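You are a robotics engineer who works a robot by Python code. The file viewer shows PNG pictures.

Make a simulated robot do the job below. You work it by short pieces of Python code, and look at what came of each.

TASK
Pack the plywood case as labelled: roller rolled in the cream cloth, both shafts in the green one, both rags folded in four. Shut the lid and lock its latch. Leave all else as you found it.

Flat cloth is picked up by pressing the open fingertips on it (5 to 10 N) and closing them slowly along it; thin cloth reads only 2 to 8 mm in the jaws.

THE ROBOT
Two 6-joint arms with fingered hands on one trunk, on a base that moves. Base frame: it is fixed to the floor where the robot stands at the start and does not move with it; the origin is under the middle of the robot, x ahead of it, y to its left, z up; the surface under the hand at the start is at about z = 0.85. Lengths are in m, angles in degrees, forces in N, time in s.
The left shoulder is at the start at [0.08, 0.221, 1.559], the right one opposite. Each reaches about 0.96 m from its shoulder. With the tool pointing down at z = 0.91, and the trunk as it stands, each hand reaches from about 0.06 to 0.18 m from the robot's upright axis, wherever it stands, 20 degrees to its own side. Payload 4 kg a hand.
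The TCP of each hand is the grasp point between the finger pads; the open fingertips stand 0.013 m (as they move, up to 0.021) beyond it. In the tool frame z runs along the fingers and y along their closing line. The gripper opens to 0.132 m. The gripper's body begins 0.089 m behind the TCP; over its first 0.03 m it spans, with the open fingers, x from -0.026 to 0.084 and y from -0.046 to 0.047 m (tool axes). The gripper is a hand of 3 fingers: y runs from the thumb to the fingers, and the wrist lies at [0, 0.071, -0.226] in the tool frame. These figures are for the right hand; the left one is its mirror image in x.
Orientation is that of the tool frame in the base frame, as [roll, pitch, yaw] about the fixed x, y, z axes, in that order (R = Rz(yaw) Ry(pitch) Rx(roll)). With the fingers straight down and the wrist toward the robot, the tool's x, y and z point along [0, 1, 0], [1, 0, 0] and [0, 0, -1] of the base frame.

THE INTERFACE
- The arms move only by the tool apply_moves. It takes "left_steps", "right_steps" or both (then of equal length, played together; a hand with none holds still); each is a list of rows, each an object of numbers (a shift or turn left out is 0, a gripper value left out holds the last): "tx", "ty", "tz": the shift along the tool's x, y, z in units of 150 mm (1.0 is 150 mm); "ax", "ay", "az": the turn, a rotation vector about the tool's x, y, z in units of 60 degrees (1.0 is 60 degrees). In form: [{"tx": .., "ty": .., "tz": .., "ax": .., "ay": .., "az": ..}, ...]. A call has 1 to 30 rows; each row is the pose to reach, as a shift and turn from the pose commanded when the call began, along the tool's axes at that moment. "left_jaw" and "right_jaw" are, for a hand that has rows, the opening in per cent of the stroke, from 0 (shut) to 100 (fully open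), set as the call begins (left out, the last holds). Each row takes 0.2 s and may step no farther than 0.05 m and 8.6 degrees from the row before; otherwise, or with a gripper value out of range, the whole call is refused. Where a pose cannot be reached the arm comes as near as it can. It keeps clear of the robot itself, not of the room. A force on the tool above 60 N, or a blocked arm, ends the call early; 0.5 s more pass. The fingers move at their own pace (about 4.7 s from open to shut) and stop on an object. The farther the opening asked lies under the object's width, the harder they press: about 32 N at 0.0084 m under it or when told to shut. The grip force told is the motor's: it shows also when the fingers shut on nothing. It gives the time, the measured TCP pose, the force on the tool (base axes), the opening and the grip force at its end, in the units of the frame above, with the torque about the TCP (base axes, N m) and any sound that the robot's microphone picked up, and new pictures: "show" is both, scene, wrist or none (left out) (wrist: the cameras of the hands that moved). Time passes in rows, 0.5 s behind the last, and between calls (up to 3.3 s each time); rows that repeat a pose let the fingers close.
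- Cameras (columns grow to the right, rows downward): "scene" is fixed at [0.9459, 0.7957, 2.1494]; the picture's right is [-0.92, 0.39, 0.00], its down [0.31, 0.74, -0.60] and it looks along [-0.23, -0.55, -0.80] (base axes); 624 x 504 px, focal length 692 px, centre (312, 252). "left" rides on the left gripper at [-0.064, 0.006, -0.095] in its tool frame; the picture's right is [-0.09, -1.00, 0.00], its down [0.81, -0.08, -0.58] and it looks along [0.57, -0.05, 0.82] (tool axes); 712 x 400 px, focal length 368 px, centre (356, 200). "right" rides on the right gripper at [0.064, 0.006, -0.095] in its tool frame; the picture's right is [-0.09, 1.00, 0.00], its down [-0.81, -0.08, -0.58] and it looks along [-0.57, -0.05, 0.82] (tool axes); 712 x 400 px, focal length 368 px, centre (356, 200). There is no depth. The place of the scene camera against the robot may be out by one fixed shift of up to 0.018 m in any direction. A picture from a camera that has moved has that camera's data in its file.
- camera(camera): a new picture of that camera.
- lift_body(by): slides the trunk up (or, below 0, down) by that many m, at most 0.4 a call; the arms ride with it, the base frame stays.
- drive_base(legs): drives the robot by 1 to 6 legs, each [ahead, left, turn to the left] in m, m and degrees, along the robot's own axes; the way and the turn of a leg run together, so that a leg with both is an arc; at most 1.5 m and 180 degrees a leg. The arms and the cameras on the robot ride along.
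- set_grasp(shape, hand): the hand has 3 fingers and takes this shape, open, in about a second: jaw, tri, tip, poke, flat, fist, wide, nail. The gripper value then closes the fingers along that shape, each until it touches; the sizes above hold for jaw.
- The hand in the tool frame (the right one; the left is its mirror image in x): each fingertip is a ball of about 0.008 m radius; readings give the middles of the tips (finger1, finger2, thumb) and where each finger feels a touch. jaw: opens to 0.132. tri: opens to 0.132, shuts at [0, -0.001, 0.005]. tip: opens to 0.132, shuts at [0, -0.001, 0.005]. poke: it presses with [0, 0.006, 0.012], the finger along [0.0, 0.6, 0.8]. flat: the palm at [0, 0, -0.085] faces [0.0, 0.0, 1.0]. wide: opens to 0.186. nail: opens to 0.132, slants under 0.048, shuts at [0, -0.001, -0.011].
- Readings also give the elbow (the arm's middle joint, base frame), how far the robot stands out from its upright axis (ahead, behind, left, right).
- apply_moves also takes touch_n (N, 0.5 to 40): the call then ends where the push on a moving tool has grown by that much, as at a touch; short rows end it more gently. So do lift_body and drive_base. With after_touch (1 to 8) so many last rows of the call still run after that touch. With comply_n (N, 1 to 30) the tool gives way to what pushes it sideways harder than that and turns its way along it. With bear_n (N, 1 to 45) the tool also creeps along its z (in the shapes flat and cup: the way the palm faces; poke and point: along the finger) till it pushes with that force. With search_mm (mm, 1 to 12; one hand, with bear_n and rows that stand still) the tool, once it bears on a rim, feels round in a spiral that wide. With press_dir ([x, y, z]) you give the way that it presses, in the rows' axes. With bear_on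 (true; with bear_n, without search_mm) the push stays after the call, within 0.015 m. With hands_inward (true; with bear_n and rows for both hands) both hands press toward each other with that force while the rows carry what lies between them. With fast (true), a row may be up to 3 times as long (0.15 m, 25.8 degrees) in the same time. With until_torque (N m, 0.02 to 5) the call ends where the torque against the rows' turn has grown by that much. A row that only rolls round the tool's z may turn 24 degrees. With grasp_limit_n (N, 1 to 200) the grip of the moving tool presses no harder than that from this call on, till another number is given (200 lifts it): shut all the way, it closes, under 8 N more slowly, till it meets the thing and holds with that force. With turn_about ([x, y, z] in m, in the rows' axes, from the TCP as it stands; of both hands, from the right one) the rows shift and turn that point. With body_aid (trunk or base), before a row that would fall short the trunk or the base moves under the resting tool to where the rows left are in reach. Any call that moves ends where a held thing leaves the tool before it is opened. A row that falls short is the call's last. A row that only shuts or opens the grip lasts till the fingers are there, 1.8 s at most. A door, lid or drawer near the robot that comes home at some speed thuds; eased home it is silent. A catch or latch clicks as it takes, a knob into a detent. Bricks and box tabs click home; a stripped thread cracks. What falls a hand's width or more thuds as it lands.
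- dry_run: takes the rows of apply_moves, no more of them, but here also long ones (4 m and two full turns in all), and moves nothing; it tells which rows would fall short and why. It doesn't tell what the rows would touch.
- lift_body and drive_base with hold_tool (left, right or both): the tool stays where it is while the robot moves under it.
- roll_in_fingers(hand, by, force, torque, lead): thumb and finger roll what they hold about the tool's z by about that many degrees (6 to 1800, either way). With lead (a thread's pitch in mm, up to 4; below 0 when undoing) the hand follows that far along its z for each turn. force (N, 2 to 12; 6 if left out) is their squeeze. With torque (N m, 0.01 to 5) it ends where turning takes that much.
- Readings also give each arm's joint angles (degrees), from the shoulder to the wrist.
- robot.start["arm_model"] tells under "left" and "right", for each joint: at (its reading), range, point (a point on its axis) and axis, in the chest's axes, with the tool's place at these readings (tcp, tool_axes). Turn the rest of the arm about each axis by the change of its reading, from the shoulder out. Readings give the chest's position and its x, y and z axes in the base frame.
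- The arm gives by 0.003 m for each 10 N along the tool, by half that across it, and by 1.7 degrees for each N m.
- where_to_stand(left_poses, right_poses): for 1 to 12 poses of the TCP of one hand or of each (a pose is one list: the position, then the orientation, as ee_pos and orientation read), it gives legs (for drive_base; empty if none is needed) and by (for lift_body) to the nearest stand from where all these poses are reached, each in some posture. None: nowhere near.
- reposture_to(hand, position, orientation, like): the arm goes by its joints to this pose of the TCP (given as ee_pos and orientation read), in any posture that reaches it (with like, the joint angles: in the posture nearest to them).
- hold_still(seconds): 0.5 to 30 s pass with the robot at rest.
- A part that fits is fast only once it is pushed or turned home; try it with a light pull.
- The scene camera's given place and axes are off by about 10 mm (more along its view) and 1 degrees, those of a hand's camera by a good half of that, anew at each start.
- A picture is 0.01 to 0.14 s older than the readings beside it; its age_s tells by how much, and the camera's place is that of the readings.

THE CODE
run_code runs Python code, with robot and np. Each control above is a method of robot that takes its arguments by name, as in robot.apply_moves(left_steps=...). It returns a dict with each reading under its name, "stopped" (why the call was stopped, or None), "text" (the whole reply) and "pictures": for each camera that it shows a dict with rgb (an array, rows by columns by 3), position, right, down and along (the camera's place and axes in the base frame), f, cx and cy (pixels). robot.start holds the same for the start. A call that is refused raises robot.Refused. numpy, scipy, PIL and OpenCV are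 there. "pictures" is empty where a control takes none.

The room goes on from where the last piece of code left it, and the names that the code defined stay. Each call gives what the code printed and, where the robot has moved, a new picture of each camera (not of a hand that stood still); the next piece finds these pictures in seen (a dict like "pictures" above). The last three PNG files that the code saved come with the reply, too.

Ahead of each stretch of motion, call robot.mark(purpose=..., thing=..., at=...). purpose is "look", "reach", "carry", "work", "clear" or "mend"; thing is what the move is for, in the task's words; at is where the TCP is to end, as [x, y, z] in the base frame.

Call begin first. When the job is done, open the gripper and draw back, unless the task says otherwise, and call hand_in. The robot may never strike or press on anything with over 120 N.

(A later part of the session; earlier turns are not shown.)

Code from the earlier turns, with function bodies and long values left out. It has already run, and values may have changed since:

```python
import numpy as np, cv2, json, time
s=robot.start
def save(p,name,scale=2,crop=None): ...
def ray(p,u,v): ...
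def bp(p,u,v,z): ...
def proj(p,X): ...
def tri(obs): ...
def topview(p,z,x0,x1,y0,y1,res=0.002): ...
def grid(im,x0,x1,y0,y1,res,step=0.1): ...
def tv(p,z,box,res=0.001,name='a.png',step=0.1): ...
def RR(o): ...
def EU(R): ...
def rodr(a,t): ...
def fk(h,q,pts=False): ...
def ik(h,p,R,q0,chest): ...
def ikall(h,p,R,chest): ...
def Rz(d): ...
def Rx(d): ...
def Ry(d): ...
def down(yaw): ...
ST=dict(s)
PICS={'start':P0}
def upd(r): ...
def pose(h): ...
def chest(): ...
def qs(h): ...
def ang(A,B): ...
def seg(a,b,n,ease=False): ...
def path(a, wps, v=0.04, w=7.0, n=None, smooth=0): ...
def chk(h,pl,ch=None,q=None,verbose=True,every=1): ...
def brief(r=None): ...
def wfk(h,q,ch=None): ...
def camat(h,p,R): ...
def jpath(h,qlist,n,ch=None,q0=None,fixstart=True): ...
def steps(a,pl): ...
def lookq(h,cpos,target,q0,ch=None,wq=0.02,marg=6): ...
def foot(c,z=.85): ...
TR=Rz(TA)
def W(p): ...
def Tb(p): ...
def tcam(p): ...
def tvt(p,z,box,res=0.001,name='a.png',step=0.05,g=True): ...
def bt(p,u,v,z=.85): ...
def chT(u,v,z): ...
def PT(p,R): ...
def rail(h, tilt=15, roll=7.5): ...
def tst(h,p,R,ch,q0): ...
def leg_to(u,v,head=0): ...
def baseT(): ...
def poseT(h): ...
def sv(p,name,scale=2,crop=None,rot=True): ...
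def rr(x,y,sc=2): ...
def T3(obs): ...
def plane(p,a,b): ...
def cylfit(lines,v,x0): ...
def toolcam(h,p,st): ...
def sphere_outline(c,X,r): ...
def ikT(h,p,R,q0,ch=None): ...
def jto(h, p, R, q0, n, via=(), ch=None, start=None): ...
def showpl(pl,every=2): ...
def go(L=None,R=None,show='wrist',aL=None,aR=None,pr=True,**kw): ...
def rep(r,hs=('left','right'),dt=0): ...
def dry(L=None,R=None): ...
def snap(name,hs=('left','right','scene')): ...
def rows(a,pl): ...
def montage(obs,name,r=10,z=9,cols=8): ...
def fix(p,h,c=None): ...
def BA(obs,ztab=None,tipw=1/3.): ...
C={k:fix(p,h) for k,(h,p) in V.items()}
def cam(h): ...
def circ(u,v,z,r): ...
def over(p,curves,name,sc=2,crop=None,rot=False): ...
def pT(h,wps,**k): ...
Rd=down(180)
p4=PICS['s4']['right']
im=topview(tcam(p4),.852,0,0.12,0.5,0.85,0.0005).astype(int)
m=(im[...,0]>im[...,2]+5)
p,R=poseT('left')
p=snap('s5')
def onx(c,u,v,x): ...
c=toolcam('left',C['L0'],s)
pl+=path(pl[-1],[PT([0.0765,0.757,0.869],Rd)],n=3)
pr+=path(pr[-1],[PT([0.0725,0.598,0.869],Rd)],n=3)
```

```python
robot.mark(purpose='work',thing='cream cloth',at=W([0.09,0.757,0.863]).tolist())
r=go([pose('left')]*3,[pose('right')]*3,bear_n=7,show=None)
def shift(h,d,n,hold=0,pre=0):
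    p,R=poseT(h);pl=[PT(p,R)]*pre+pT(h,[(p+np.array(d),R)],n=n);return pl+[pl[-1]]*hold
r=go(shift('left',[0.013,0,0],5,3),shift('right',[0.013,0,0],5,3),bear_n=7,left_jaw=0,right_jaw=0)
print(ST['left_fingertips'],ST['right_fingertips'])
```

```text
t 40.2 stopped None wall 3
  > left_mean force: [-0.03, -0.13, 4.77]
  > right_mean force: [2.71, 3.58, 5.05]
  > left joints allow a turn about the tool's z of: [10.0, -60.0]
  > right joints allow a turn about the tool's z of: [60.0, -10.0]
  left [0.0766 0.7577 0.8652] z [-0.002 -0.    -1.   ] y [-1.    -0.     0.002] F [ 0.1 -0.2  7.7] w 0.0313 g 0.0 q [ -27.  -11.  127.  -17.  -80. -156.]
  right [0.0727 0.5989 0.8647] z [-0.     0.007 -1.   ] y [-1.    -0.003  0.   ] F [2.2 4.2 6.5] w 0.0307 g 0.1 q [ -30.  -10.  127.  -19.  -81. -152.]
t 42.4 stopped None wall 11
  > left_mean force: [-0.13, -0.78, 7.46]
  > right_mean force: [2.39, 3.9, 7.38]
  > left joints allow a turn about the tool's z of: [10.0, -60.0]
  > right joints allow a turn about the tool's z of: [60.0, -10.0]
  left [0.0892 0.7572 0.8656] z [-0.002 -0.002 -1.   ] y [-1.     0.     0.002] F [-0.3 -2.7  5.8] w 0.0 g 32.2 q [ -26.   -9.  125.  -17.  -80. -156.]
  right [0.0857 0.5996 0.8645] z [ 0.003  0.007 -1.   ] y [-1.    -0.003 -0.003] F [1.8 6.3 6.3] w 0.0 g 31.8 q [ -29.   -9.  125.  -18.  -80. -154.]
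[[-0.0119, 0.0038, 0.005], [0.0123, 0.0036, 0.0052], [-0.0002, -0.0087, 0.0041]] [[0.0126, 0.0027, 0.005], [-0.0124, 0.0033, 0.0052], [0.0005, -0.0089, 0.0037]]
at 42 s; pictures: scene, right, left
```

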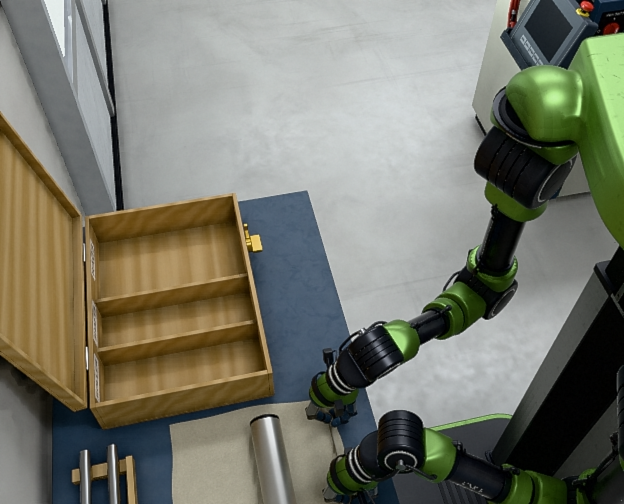

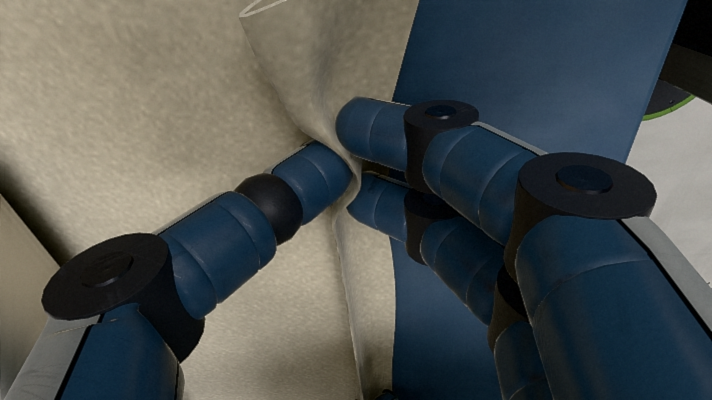

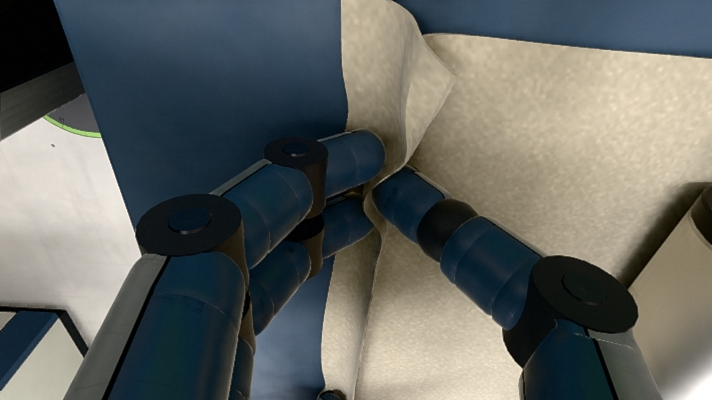

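```python
def flap(v,cu,cz,R,l0,phis,tilt0,tiltend,k=0.96):
    out=[]
    for ph in phis:
        f=np.radians(ph);l=k*l0-R*f
        N=np.array([cu-R*np.sin(f)-l*np.cos(f),v,cz-R*np.cos(f)+l*np.sin(f)])
        t=np.clip((ph-tilt0)/(phis[-1]-tilt0),0,1)*tiltend
        Rr=Ry(t)@down(180);out.append(PT(N-Rr@[0,-0.003,0.0045],Rr))
    return out
phis=np.r_[10,17,26,36,47,59,72,86,100,115,130,145,160,173,184,190]
pl=flap(0.756,0.2195,0.880,0.030,0.136,phis,50,28);pr=flap(0.600,0.2195,0.880,0.030,0.136,phis,50,28)
print([Tb(p).round(3).tolist() for p,R in pl]);chk('left',pl);chk('right',pr)
robot.mark(purpose='work',thing='cream cloth',at=pl[-1][0].tolist())
if dry(pl,pr): r=go(pl,pr)
```

```text
[[0.088, 0.756, 0.877], [0.091, 0.756, 0.891], [0.098, 0.756, 0.909], [0.108, 0.756, 0.926], [0.122, 0.756, 0.942], [0.14, 0.756, 0.955], [0.16, 0.756, 0.964], [0.181, 0.756, 0.968], [0.201, 0.756, 0.967], [0.22, 0.756, 0.961], [0.235, 0.756, 0.952], [0.246, 0.756, 0.941], [0.252, 0.756, 0.929], [0.255, 0.756, 0.92], [0.255, 0.756, 0.913], [0.255, 0.756, 0.91]]
left n 16 bad [] qend [ -14.   33.   77.   -3.  -99. -167.] min [ -26.   -8.   77.  -17. -101. -167.] max [ -14.   33.  129.   -3.  -82. -157.]
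right n 16 bad [] qend [ -15.   34.   76.   -3.  -99. -166.] min [ -29.   -7.   76.  -18. -101. -166.] max [ -15.   34.  128.   -3.  -83. -155.]
t 46.3 stopped None wall 28
  > left joints allow a turn about the tool's z of: [0.0, -60.0]
  > right joints allow a turn about the tool's z of: [60.0, 0.0]
  left [0.2561 0.7551 0.9066] z [-0.469 -0.    -0.883] y [-0.883  0.     0.469] F [ 0.9 -5.2  2. ] w 0.0 g 31.5 q [ -14.   32.   79.   -3.  -99. -167.]
  right [0.2556 0.6007 0.906 ] z [-0.471  0.003 -0.882] y [-0.882  0.002  0.471] F [4.3 7.9 1.8] w 0.0 g 32.0 q [ -15.   33.   78.   -3.  -99. -165.]
at 46 s; pictures: scene, right, left
```

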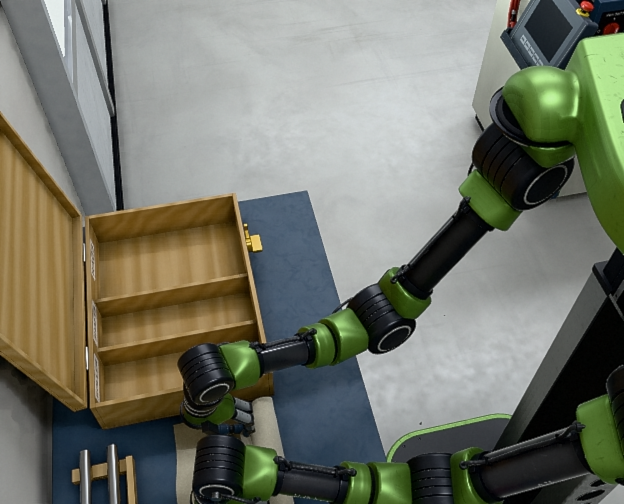

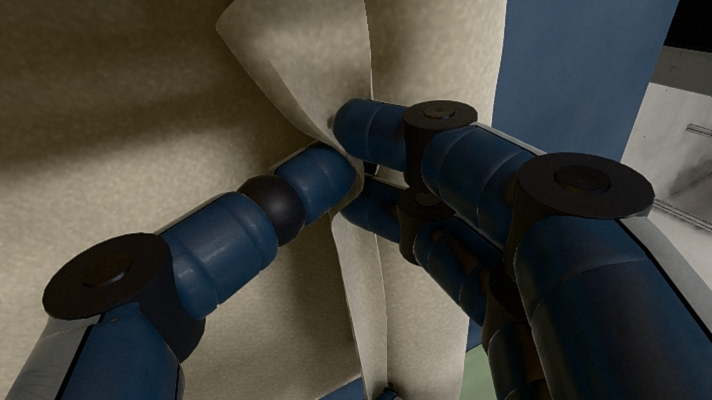

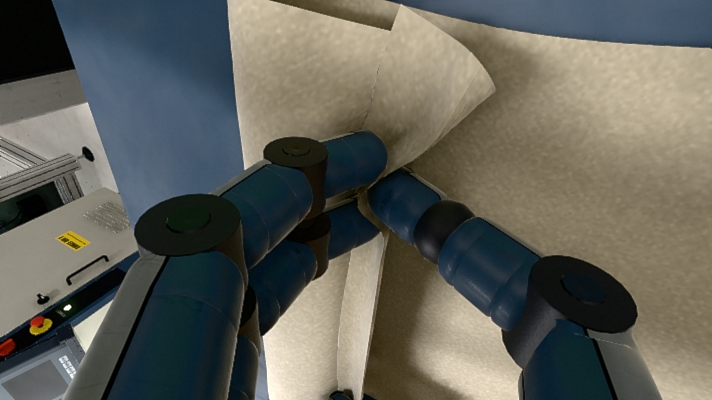

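```python
def rel(h):
    p,R=poseT(h)
    a=pT(h,[(p+[0.018,0,-0.002],R)],n=5)
    return a+path(a[-1],[PT(p+[0.04,0,0.02],R),PT(p+[0.04,0,0.07],Ry(12)@down(180))],n=6,smooth=1)
pl=rel('left');pr=rel('right');chk('left',pl);chk('right',pr)
robot.mark(purpose='clear',thing='cream cloth',at=pl[-1][0].tolist())
if dry(pl,pr): r=go(pl,pr,left_jaw=28,right_jaw=28)
```

```text
left n 11 bad [] qend [ -15.   33.   90.   -7.  -96. -168.] min [ -15.   33.   70.   -7.  -98. -168.] max [ -13.   39.   90.   -3.  -96. -167.]
right n 11 bad [] qend [ -16.   34.   89.   -8.  -96. -166.] min [ -16.   34.   69.   -8.  -98. -166.] max [ -14.   39.   89.   -3.  -96. -165.]
t 49.1 stopped None wall 16
  > left joints allow a turn about the tool's z of: [0.0, -60.0]
  > right joints allow a turn about the tool's z of: [60.0, 0.0]
  left [0.2957 0.7565 0.9759] z [-0.211  0.002 -0.977] y [-0.977 -0.     0.211] F [ 0.2 -0.7  0.1] w 0.0381 g 0.0 q [ -15.   33.   91.   -7.  -97. -168.]
  right [0.2952 0.599  0.9745] z [-0.213 -0.003 -0.977] y [-0.977  0.002  0.213] F [ 2.3  3.7 -1.6] w 0.0378 g 0.0 q [ -16.   33.   90.   -8.  -96. -166.]
at 49 s; pictures: scene, right, left
```

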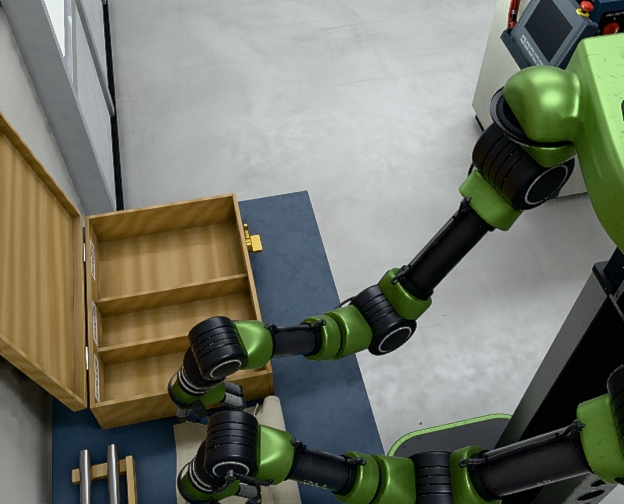

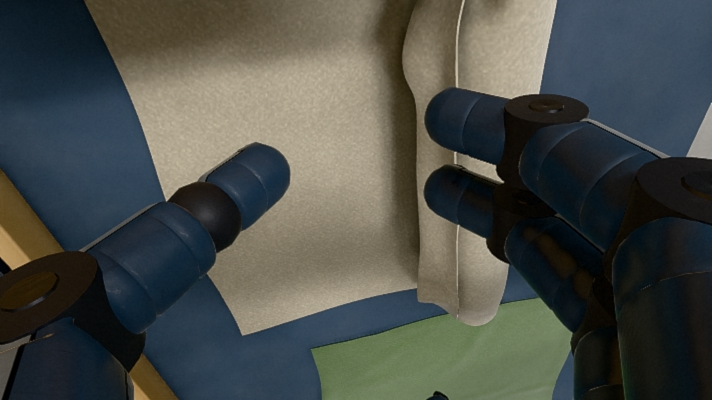

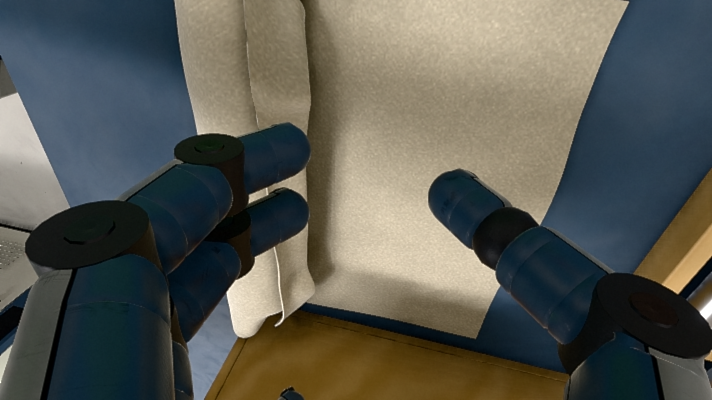

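```python
p=snap('s6');Lc,Rc=p['left'],p['right']
def tang(c,a,b,v,z,r,side):
    n,o=plane(c,a,b)
    if n[0]<0: n=-n
    return (side*r+n@o-n[1]*v-n[2]*z)/n[0]
for c,a,b in((Lc,(176,2),(196,132)),(Rc,(556,2),(541,92)),(Rc,(508,268),(502,300))):
    print([round(tang(c,a,b,v,.881,.0305,1),4) for v in(.6,.675,.75)])
# finger joints when shut (picture taken while pinching)
c=toolcam('right',Rc,ST);print('distal',onx(c,441,112,.0215),'mid',onx(c,584,178,.0255),'thumbmid',onx(c,105,268,.0105))
c=toolcam('left',Lc,ST);print('distal',onx(c,296,152,-.0215),'mid',onx(c,190,221,-.0255),'thumbmid',onx(c,581,287,-.0105))
save(Lc,'a.png',4,(150,0,350,350));save(Rc,'b.png',4,(380,0,580,350))
```

```text
[np.float64(0.2076), np.float64(0.2093), np.float64(0.211)]
[np.float64(0.2107), np.float64(0.2088), np.float64(0.2069)]
[np.float64(0.2103), np.float64(0.2101), np.float64(0.2099)]
distal [ 0.0215  0.0205 -0.0121] mid [ 0.0255  0.0321 -0.0462] thumbmid [ 0.0105 -0.0425 -0.0406]
distal [-0.0215  0.0208 -0.0129] mid [-0.0255  0.0335 -0.0461] thumbmid [-0.0105 -0.0415 -0.0412]
at 49 s; pictures: a.png, b.png
```

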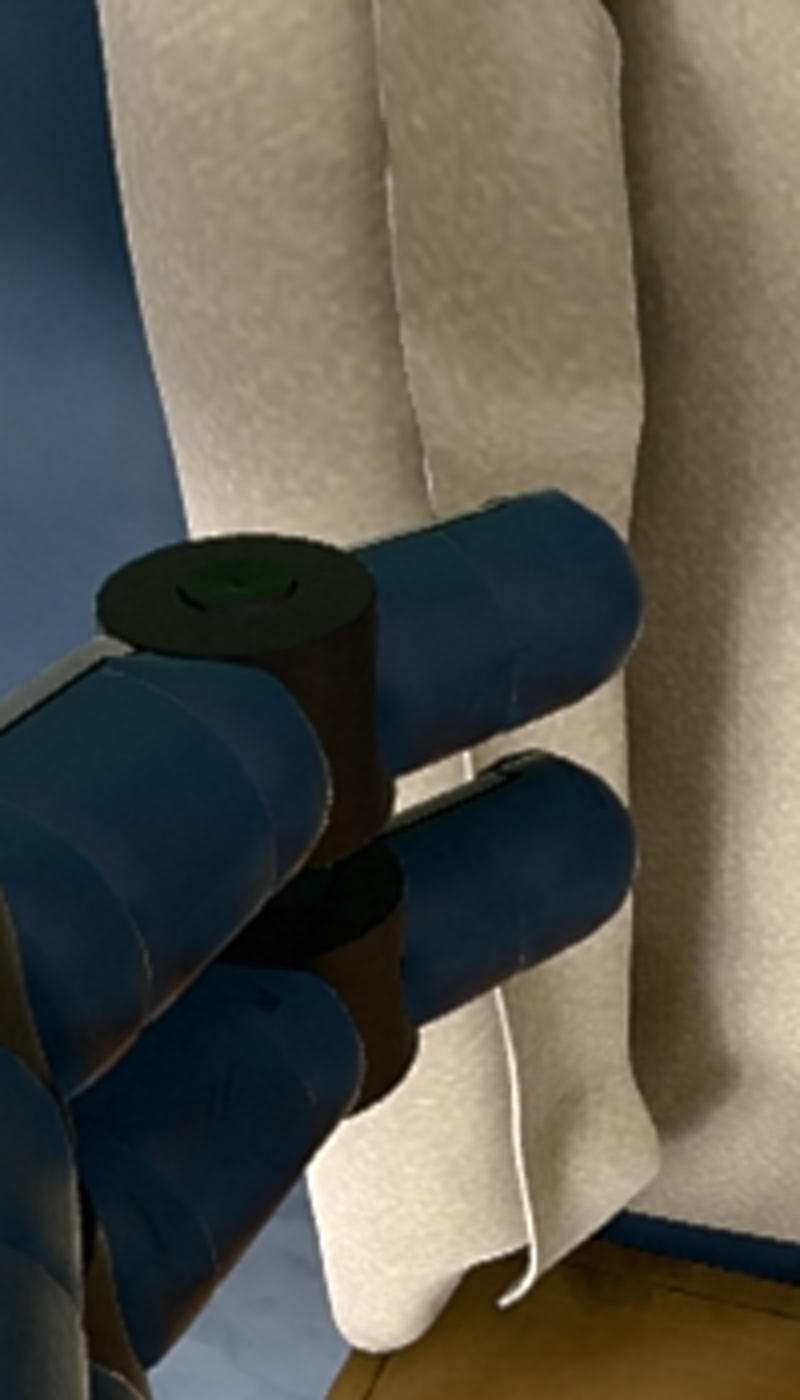

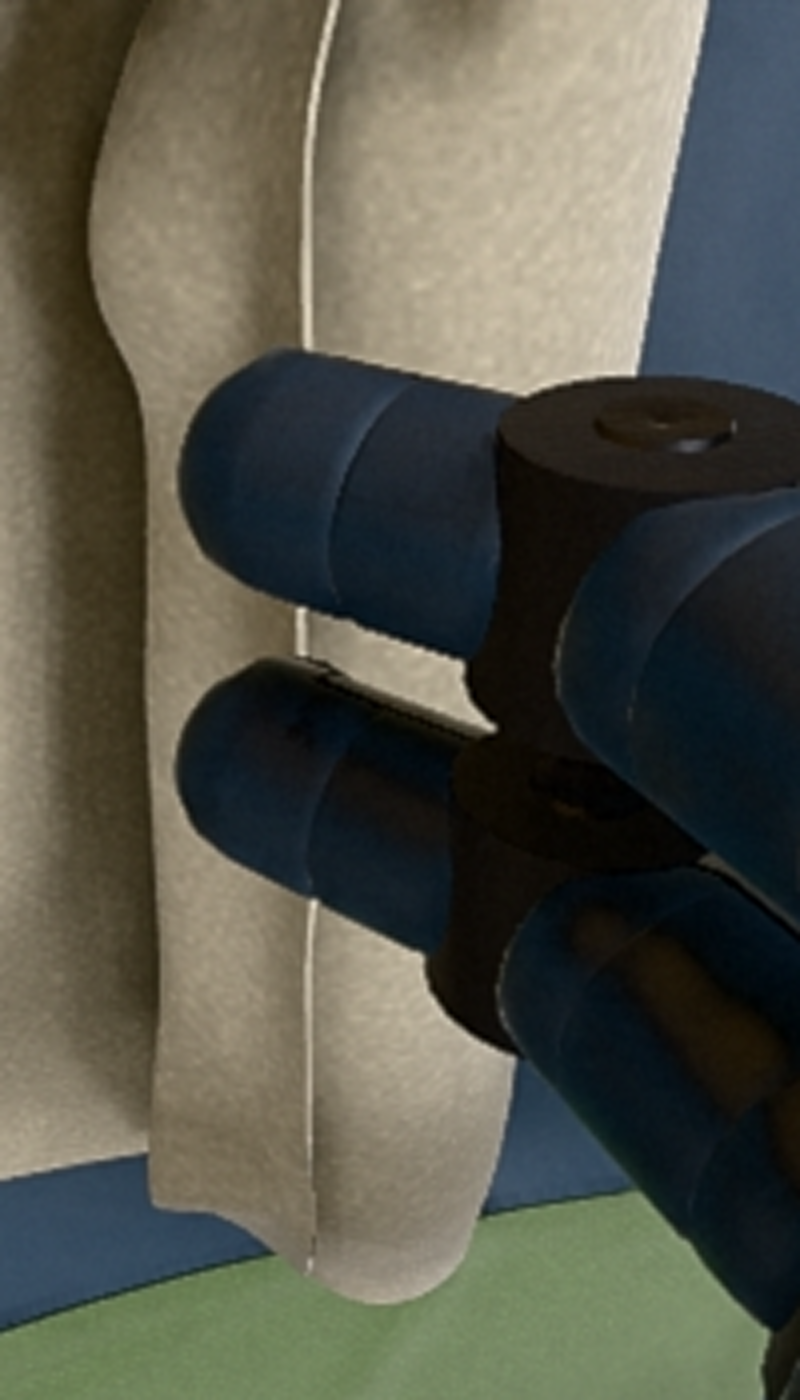

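```python
SK=np.array([[0.0036,0.005],[0.0206,-0.0125],[0.033,-0.046]]);SR=np.array([0.008,0.009,0.0105])
def stroke(cu,cz,R,v,keys,step=0.009,dz=0):
    # keys: (k along the finger, sigma = normal in the tool, beta = forward tilt)
    K=np.array(keys,float);t=np.linspace(0,len(K)-1,400);Q=np.stack([np.interp(t,np.arange(len(K)),K[:,i]) for i in range(3)],1)
    k,sg,be=Q.T;sk=np.stack([np.interp(k,[0,1,2],SK[:,i]) for i in(0,1)],1);r=np.interp(k,[0,1,2],SR)
    nt=np.stack([np.cos(np.radians(sg)),np.sin(np.radians(sg))],1);surf=sk+nt*r[:,None]
    sc=np.r_[0,np.cumsum(np.linalg.norm(np.diff(surf,axis=0),axis=1))];al=np.radians(90-sg-be)
    adv=sc+R*(al-al[0]);P=[]
    for i in range(len(t)):
        Rr=Ry(-be[i])@down(180);cpt=np.array([cu+adv[i]+R*np.sin(al[i]),v,cz+R*np.cos(al[i])+dz])
        P.append(cpt-Rr@[0,surf[i,0],surf[i,1]])
    P=np.array(P);L=np.r_[0,np.cumsum(np.linalg.norm(np.diff(P,axis=0),axis=1)+0.0008*np.abs(np.diff(be)))]
    n=int(np.ceil(L[-1]/step));idx=np.clip(np.searchsorted(L,np.linspace(0,L[-1],n+1)),0,len(t)-1)
    return [PT(P[i],Ry(-be[i])@down(180)) for i in idx],adv[-1],np.degrees(al[idx])
KEY=[(0,75,30),(0,44,36),(1,44,44),(1,20,50),(2,20,55),(2,6,55)]
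st,adv,al=stroke(0.210,0.8805,0.0305,0.675,KEY,0.0095);print(len(st),adv,al.round())
print([Tb(p).round(3).tolist() for p,R in st]);chk('left',st)
print('far edge',bt(Lc,629,2),bt(Lc,477,337),bt(Rc,243,335))
p0=Tb(st[0][0]);R0=TR.T@st[0][1]
pl=pT('left',[(p0+[0.01,0.02,0.045],Ry(-18)@down(180))],n=7)
pl+=path(pl[-1],[PT(p0+[0,0,0.004],R0)],n=4)
pr=pT('right',[([0.28,0.53,1.015],down(170))],n=5);pr+=path(pr[-1],[PT([0.28,0.50,1.02],down(165))],n=6)
chk('left',pl);chk('right',pr)
robot.mark(purpose='reach',thing='roller in the cream cloth',at=st[0][0].tolist())
if dry(pl,pr): r=go(pl,pr,left_jaw=0,right_jaw=75)
```

```text
23 0.09426829703089386 [-15.  -9.  -3.   3.   9.   9.   7.   5.   4.   2.   7.  12.  18.  20.  19.  18.  18.  17.  16.  16.  16.  23.  29.]
[[0.201, 0.675, 0.924], [0.209, 0.675, 0.925], [0.217, 0.675, 0.925], [0.225, 0.675, 0.925], [0.233, 0.675, 0.925], [0.241, 0.675, 0.924], [0.248, 0.675, 0.924], [0.257, 0.675, 0.924], [0.264, 0.675, 0.925], [0.272, 0.675, 0.925], [0.279, 0.675, 0.926], [0.287, 0.675, 0.926], [0.295, 0.675, 0.926], [0.304, 0.675, 0.925], [0.311, 0.675, 0.924], [0.32, 0.675, 0.923], [0.329, 0.675, 0.922], [0.337, 0.675, 0.922], [0.346, 0.675, 0.921], [0.355, 0.675, 0.921], [0.363, 0.675, 0.921], [0.372, 0.675, 0.919], [0.381, 0.675, 0.917]]
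left n 23 bad [] qend [-28.  13.  83. -90. -28. -93.] min [ -38.   -2.   83.  -90.  -58. -139.] max [-28.  13. 117. -42. -28. -93.]
far edge [0.3925 0.8089 0.85  ] [0.3938 0.5453 0.85  ] [0.3896 0.8089 0.85  ]
left n 11 bad [] qend [ -38.   -1.  117.  -42.  -58. -140.] min [ -38.   -1.   96.  -42.  -94. -167.] max [ -16.   29.  120.   -9.  -58. -140.]
right n 11 bad [] qend [  -8.   26.  109.  -15.  -97. -164.] min [ -15.   26.   93.  -15.  -97. -166.] max [  -8.   32.  109.   -9.  -96. -164.]
t 51.8 stopped None wall 4
  > left joints allow a turn about the tool's z of: [20.0, -90.0]
  > right joints allow a turn about the tool's z of: [50.0, -10.0]
  left [0.2007 0.6741 0.9277] z [ 0.503  0.004 -0.864] y [-0.864  0.    -0.503] F [-0.1  1.4 -0.5] w 0.0 g 2.5 q [ -38.   -2.  118.  -43.  -59. -139.]
  right [0.2799 0.5003 1.0199] z [ 0.001  0.003 -1.   ] y [-0.966  0.259 -0.   ] F [ 1.8  4.  -2.3] w 0.0998 g 0.0 q [  -8.   26.  110.  -15.  -98. -163.]
at 52 s; pictures: scene, right, left
```

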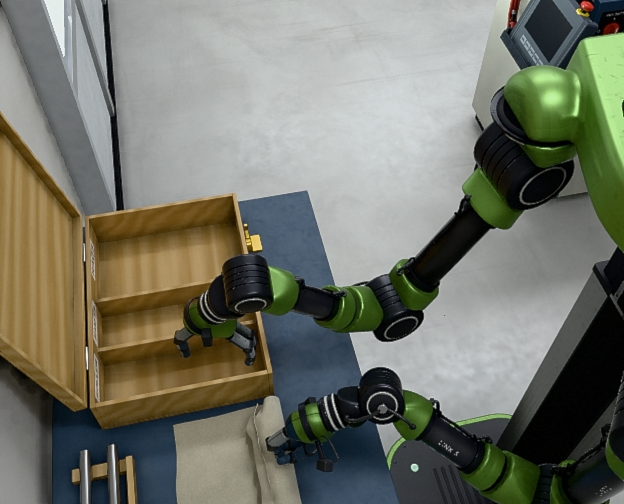

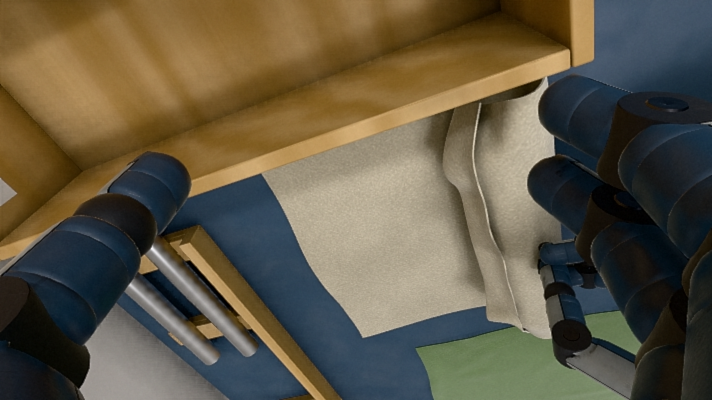

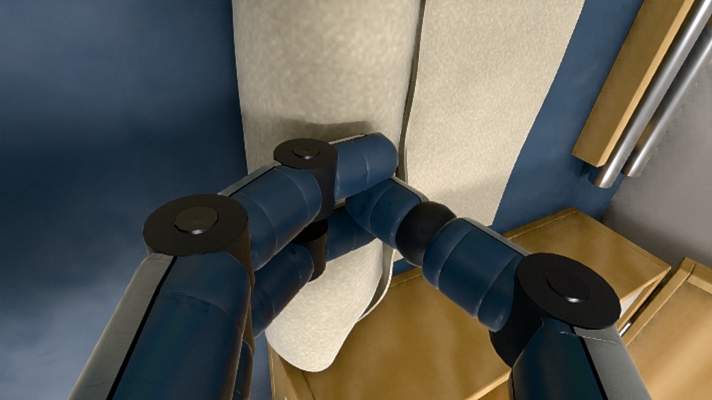

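```python
def roll_stroke(h,st,F=5,off=0.003,pre=3,**k):
    pl=[(p+[0,0,off],R) for p,R in [st[0]]*pre+st[1:]]
    R0=pose(h)[1];pd=(R0.T@[0,0,-1.]).tolist()
    a={'L':pl} if h=='left' else {'R':pl}
    if dry(**a):
        r=go(**a,bear_n=F,press_dir=pd,**k);print('nominal end',Tb(st[-1][0]));return r
robot.mark(purpose='work',thing='roller in the cream cloth',at=st[-1][0].tolist())
r=roll_stroke('left',st)
p=snap('s7');save(p['right'],'a.png',2)
```

```text
t 57.3 stopped None wall 36
  > left joints allow a turn about the tool's z of: [20.0, -310.0]
  left [0.3777 0.6747 0.9214] z [ 0.814 -0.004 -0.581] y [-0.581  0.001 -0.814] F [0.6 2.3 4.4] w 0.0 g 31.6 q [-28.  12.  86. -86. -28. -97.]
nominal end [0.3808 0.675  0.917 ]
at 57 s; pictures: scene, left, a.png
```

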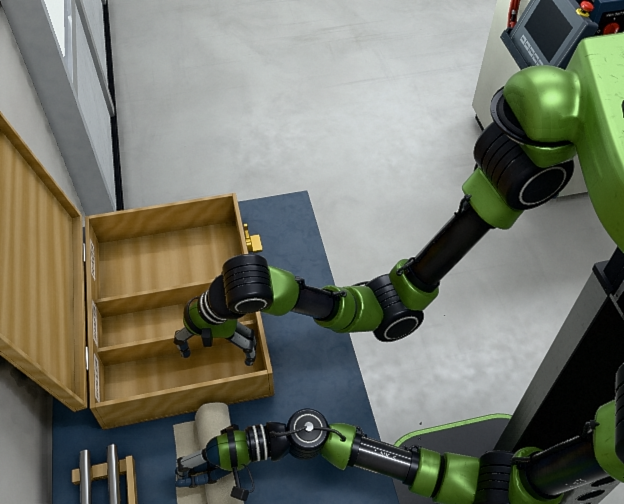

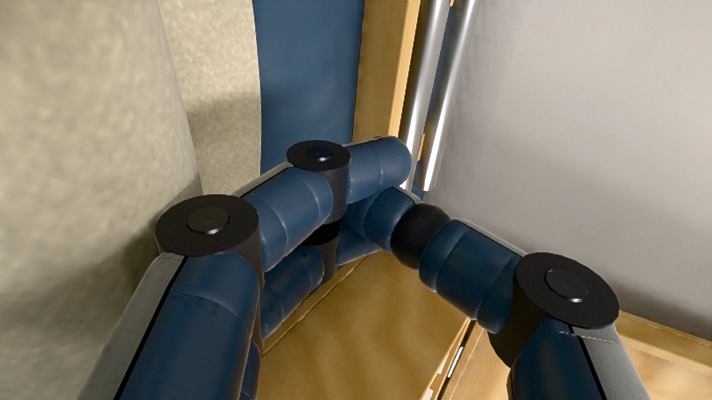

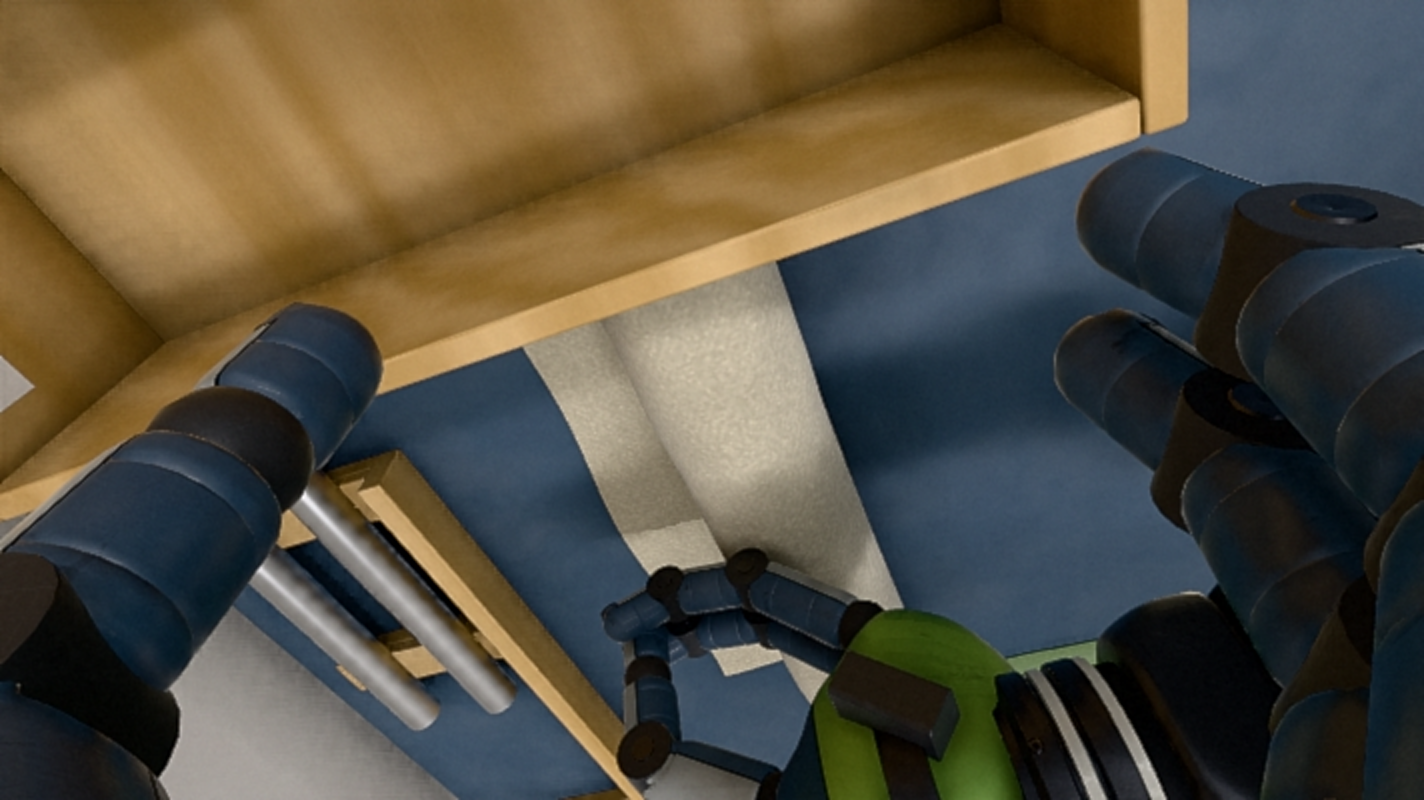

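```python
Rc=p['right']
print([round(tang(Rc,(603/2,322/2),(725/2,560/2),v,.882,.0315,-1),4) for v in(.6,.675,.75)])
print([round(tang(Rc,(776/2,262/2),(897/2,608/2),v,.882,.0315,1),4) for v in(.6,.675,.75)])
print(bt(Rc,523/2,347/2),bt(Rc,618/2,530/2),bt(Rc,724/2,675/2))
tvt(p['scene'],.882,(0.15,0.55,0.48,0.78),0.0005,'a.png',0.05)
```

```text
[np.float64(0.3097), np.float64(0.3108), np.float64(0.3119)]
[np.float64(0.311), np.float64(0.3114), np.float64(0.3118)]
[0.39   0.5698 0.85  ] [0.3983 0.679  0.85  ] [0.3909 0.8093 0.85  ]
at 57 s; pictures: a.png
```

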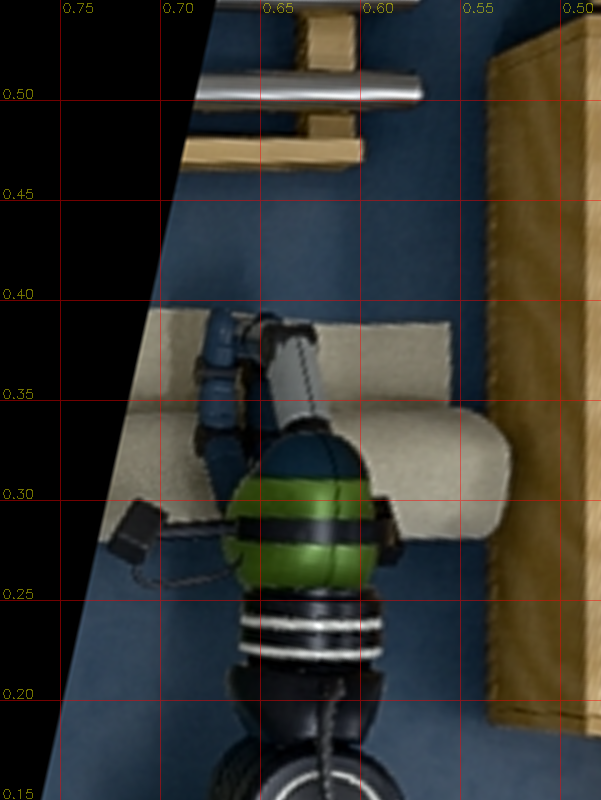

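```python
st,adv,al=stroke(0.311,0.8825,0.0315,0.675,KEY,0.0095)
p0=Tb(st[0][0]);R0=TR.T@st[0][1];p,R=poseT('left')
pl=pT('left',[(p+[0.002,0,0.012],R)],n=2)
pl+=path(pl[-1],[PT(p0+[0.005,0,0.018],R0)],n=5)
pl+=path(pl[-1],[PT(p0+[0,0,0.004],R0)],n=2)
chk('left',pl+st)
if dry(pl):
    robot.mark(purpose='work',thing='roller in the cream cloth',at=st[-1][0].tolist())
    r=go(pl,show=None)
    Rc=cam('right');save(Rc,'a.png',2)
```

```text
left n 32 bad [] qend [ -23.   29.   59. -107.  -24.  -74.] min [ -30.   11.   59. -107.  -54. -147.] max [-23.  29. 103. -35. -24. -74.]
t 60.5 stopped None wall 5
  > left joints allow a turn about the tool's z of: [10.0, -100.0]
  left [0.3003 0.6756 0.9286] z [ 0.505  0.001 -0.863] y [-0.863 -0.002 -0.505] F [-0.3  0.9 -0.5] w 0.0022 g 12.8 q [ -30.   10.  103.  -36.  -52. -145.]
at 60 s; pictures: scene, left, a.png
```

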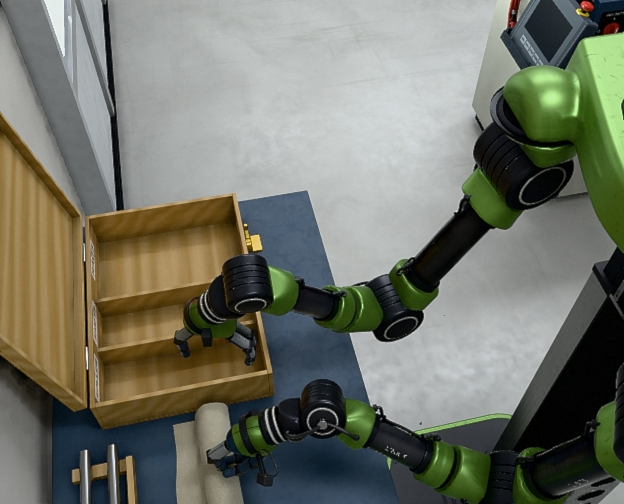

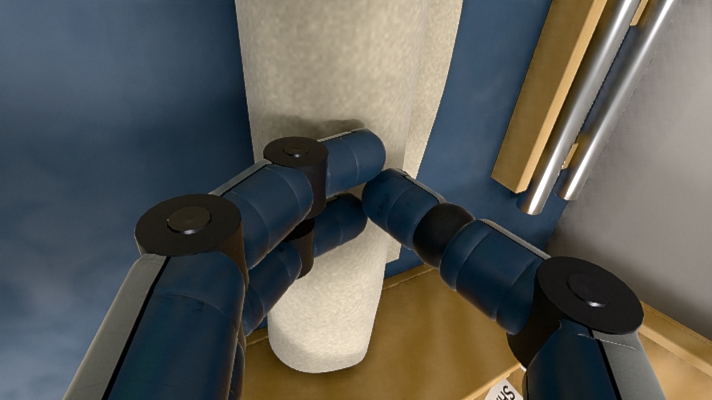

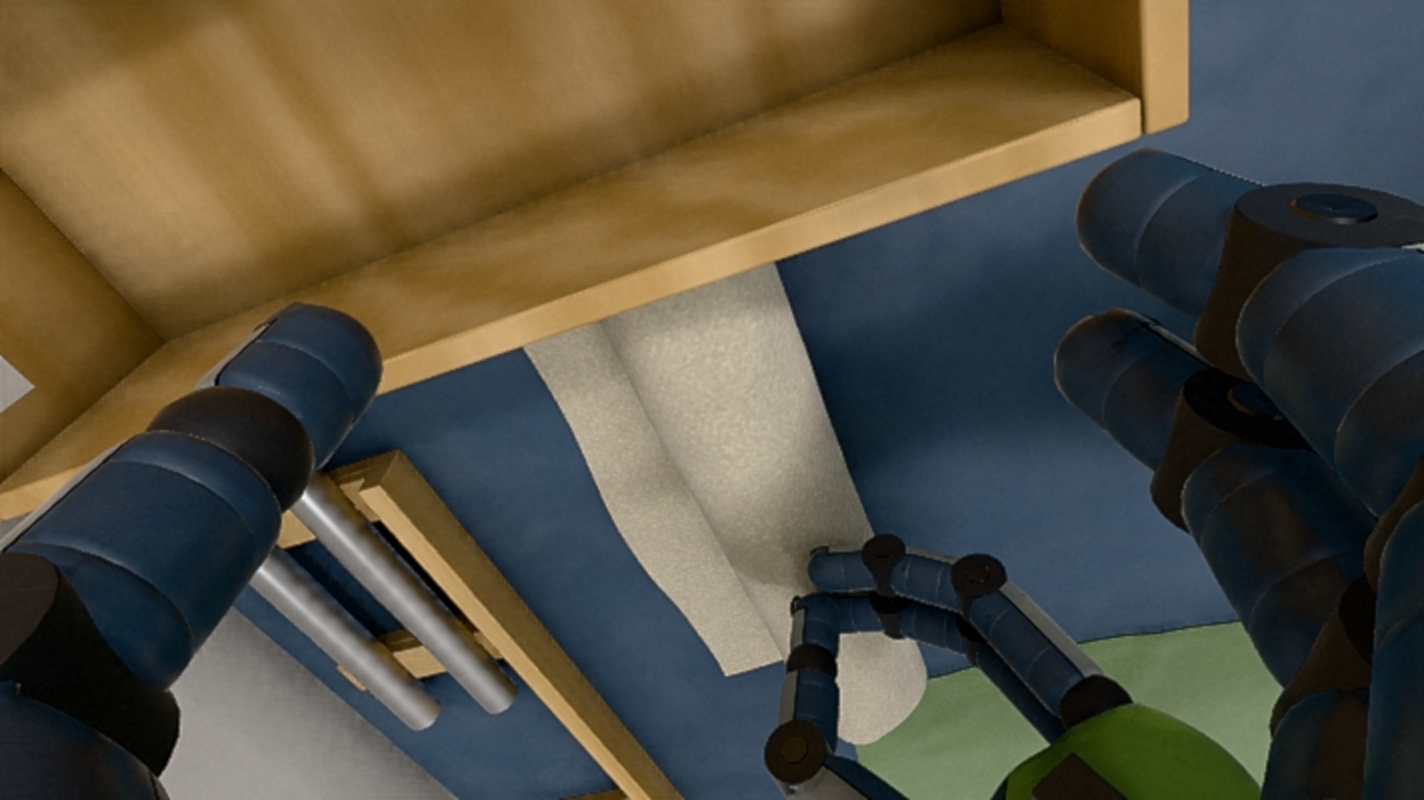

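```python
r=roll_stroke('left',st)
p=snap('s8');save(p['right'],'a.png',2)
```

```text
t 66.0 stopped None wall 25
  > left joints allow a turn about the tool's z of: [20.0, -310.0]
  left [0.4884 0.6749 0.8974] z [ 0.819  0.004 -0.574] y [-0.574 -0.001 -0.819] F [-0.6  2.1 -1.2] w 0.0 g 3.3 q [ -23.   30.   54. -115.  -25.  -65.]
nominal end [0.483  0.675  0.9199]
at 66 s; pictures: scene, left, a.png
```

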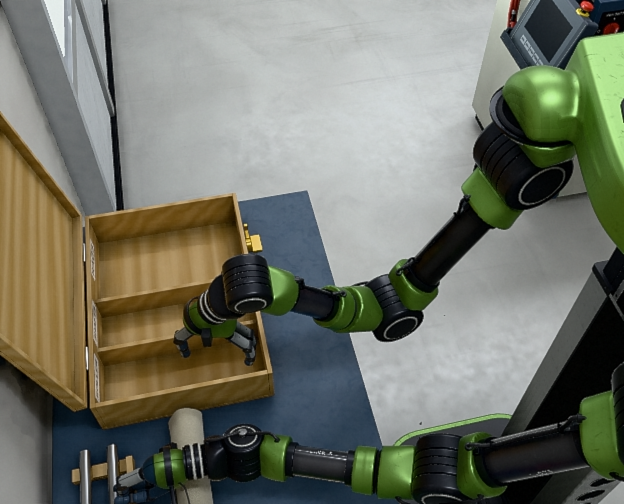

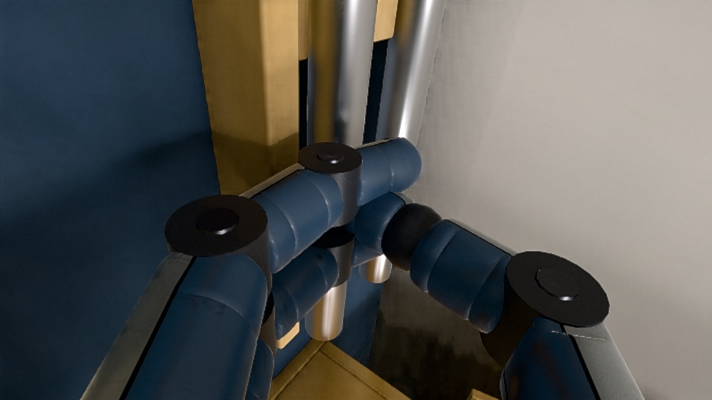

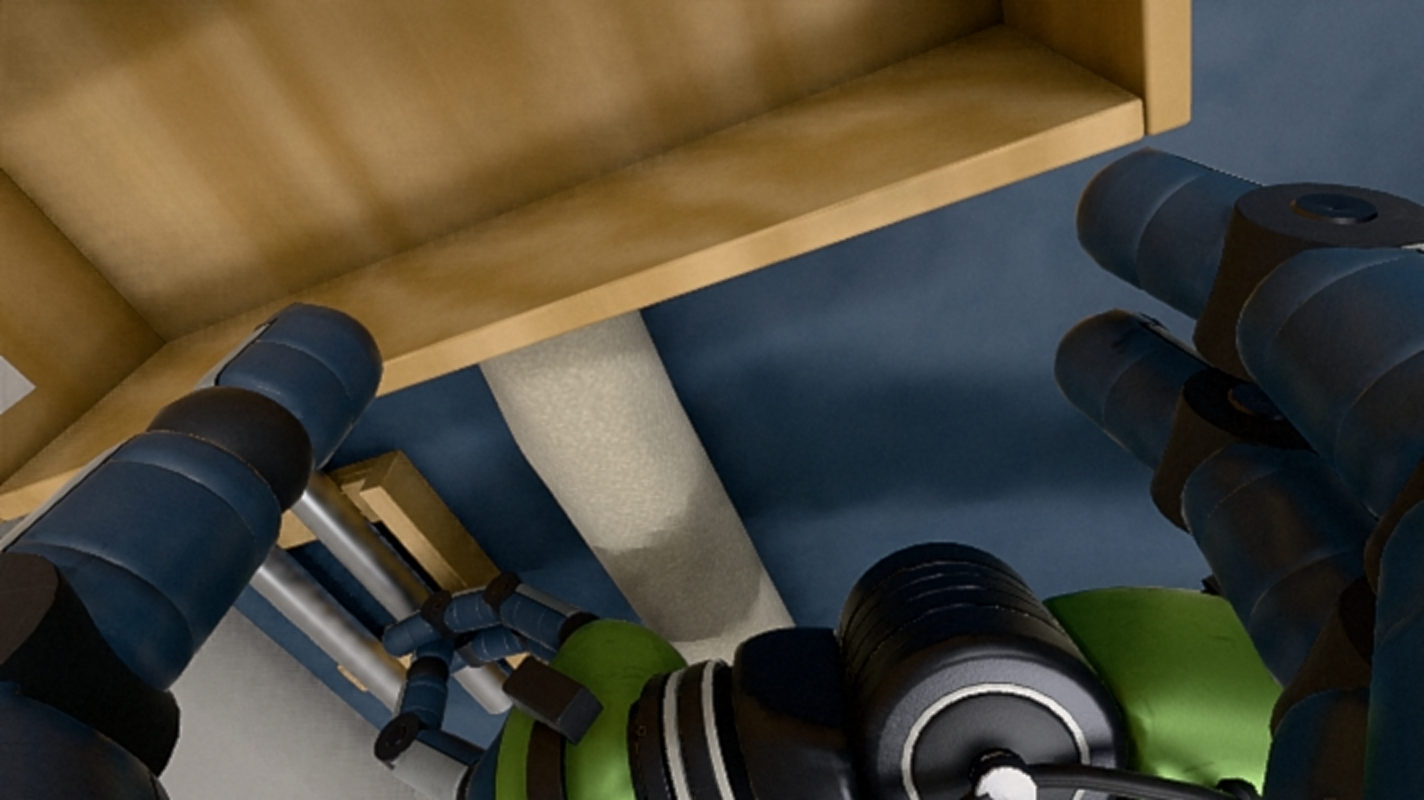

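```python
Rc=p['right']
print([round(tang(Rc,(525/2,455/2),(628/2,605/2),v,.882,.032,-1),4) for v in(.6,.675,.75)])
print([round(tang(Rc,(690/2,425/2),(792/2,625/2),v,.882,.032,1),4) for v in(.6,.675,.75)])
tvt(p['scene'],.882,(0.15,0.62,0.2,0.78),0.0005,'a.png',0.05)
save(p['scene'],'b.png',8,(60,380,260,504))
print(ST['left_fingertips'])
```

```text
[np.float64(0.3607), np.float64(0.3606), np.float64(0.3604)]
[np.float64(0.365), np.float64(0.3645), np.float64(0.3639)]
[[-0.012, -0.0054, 0.0024], [0.0123, -0.0061, 0.0019], [0.0002, 0.0035, -0.0021]]
at 66 s; pictures: a.png, b.png
```

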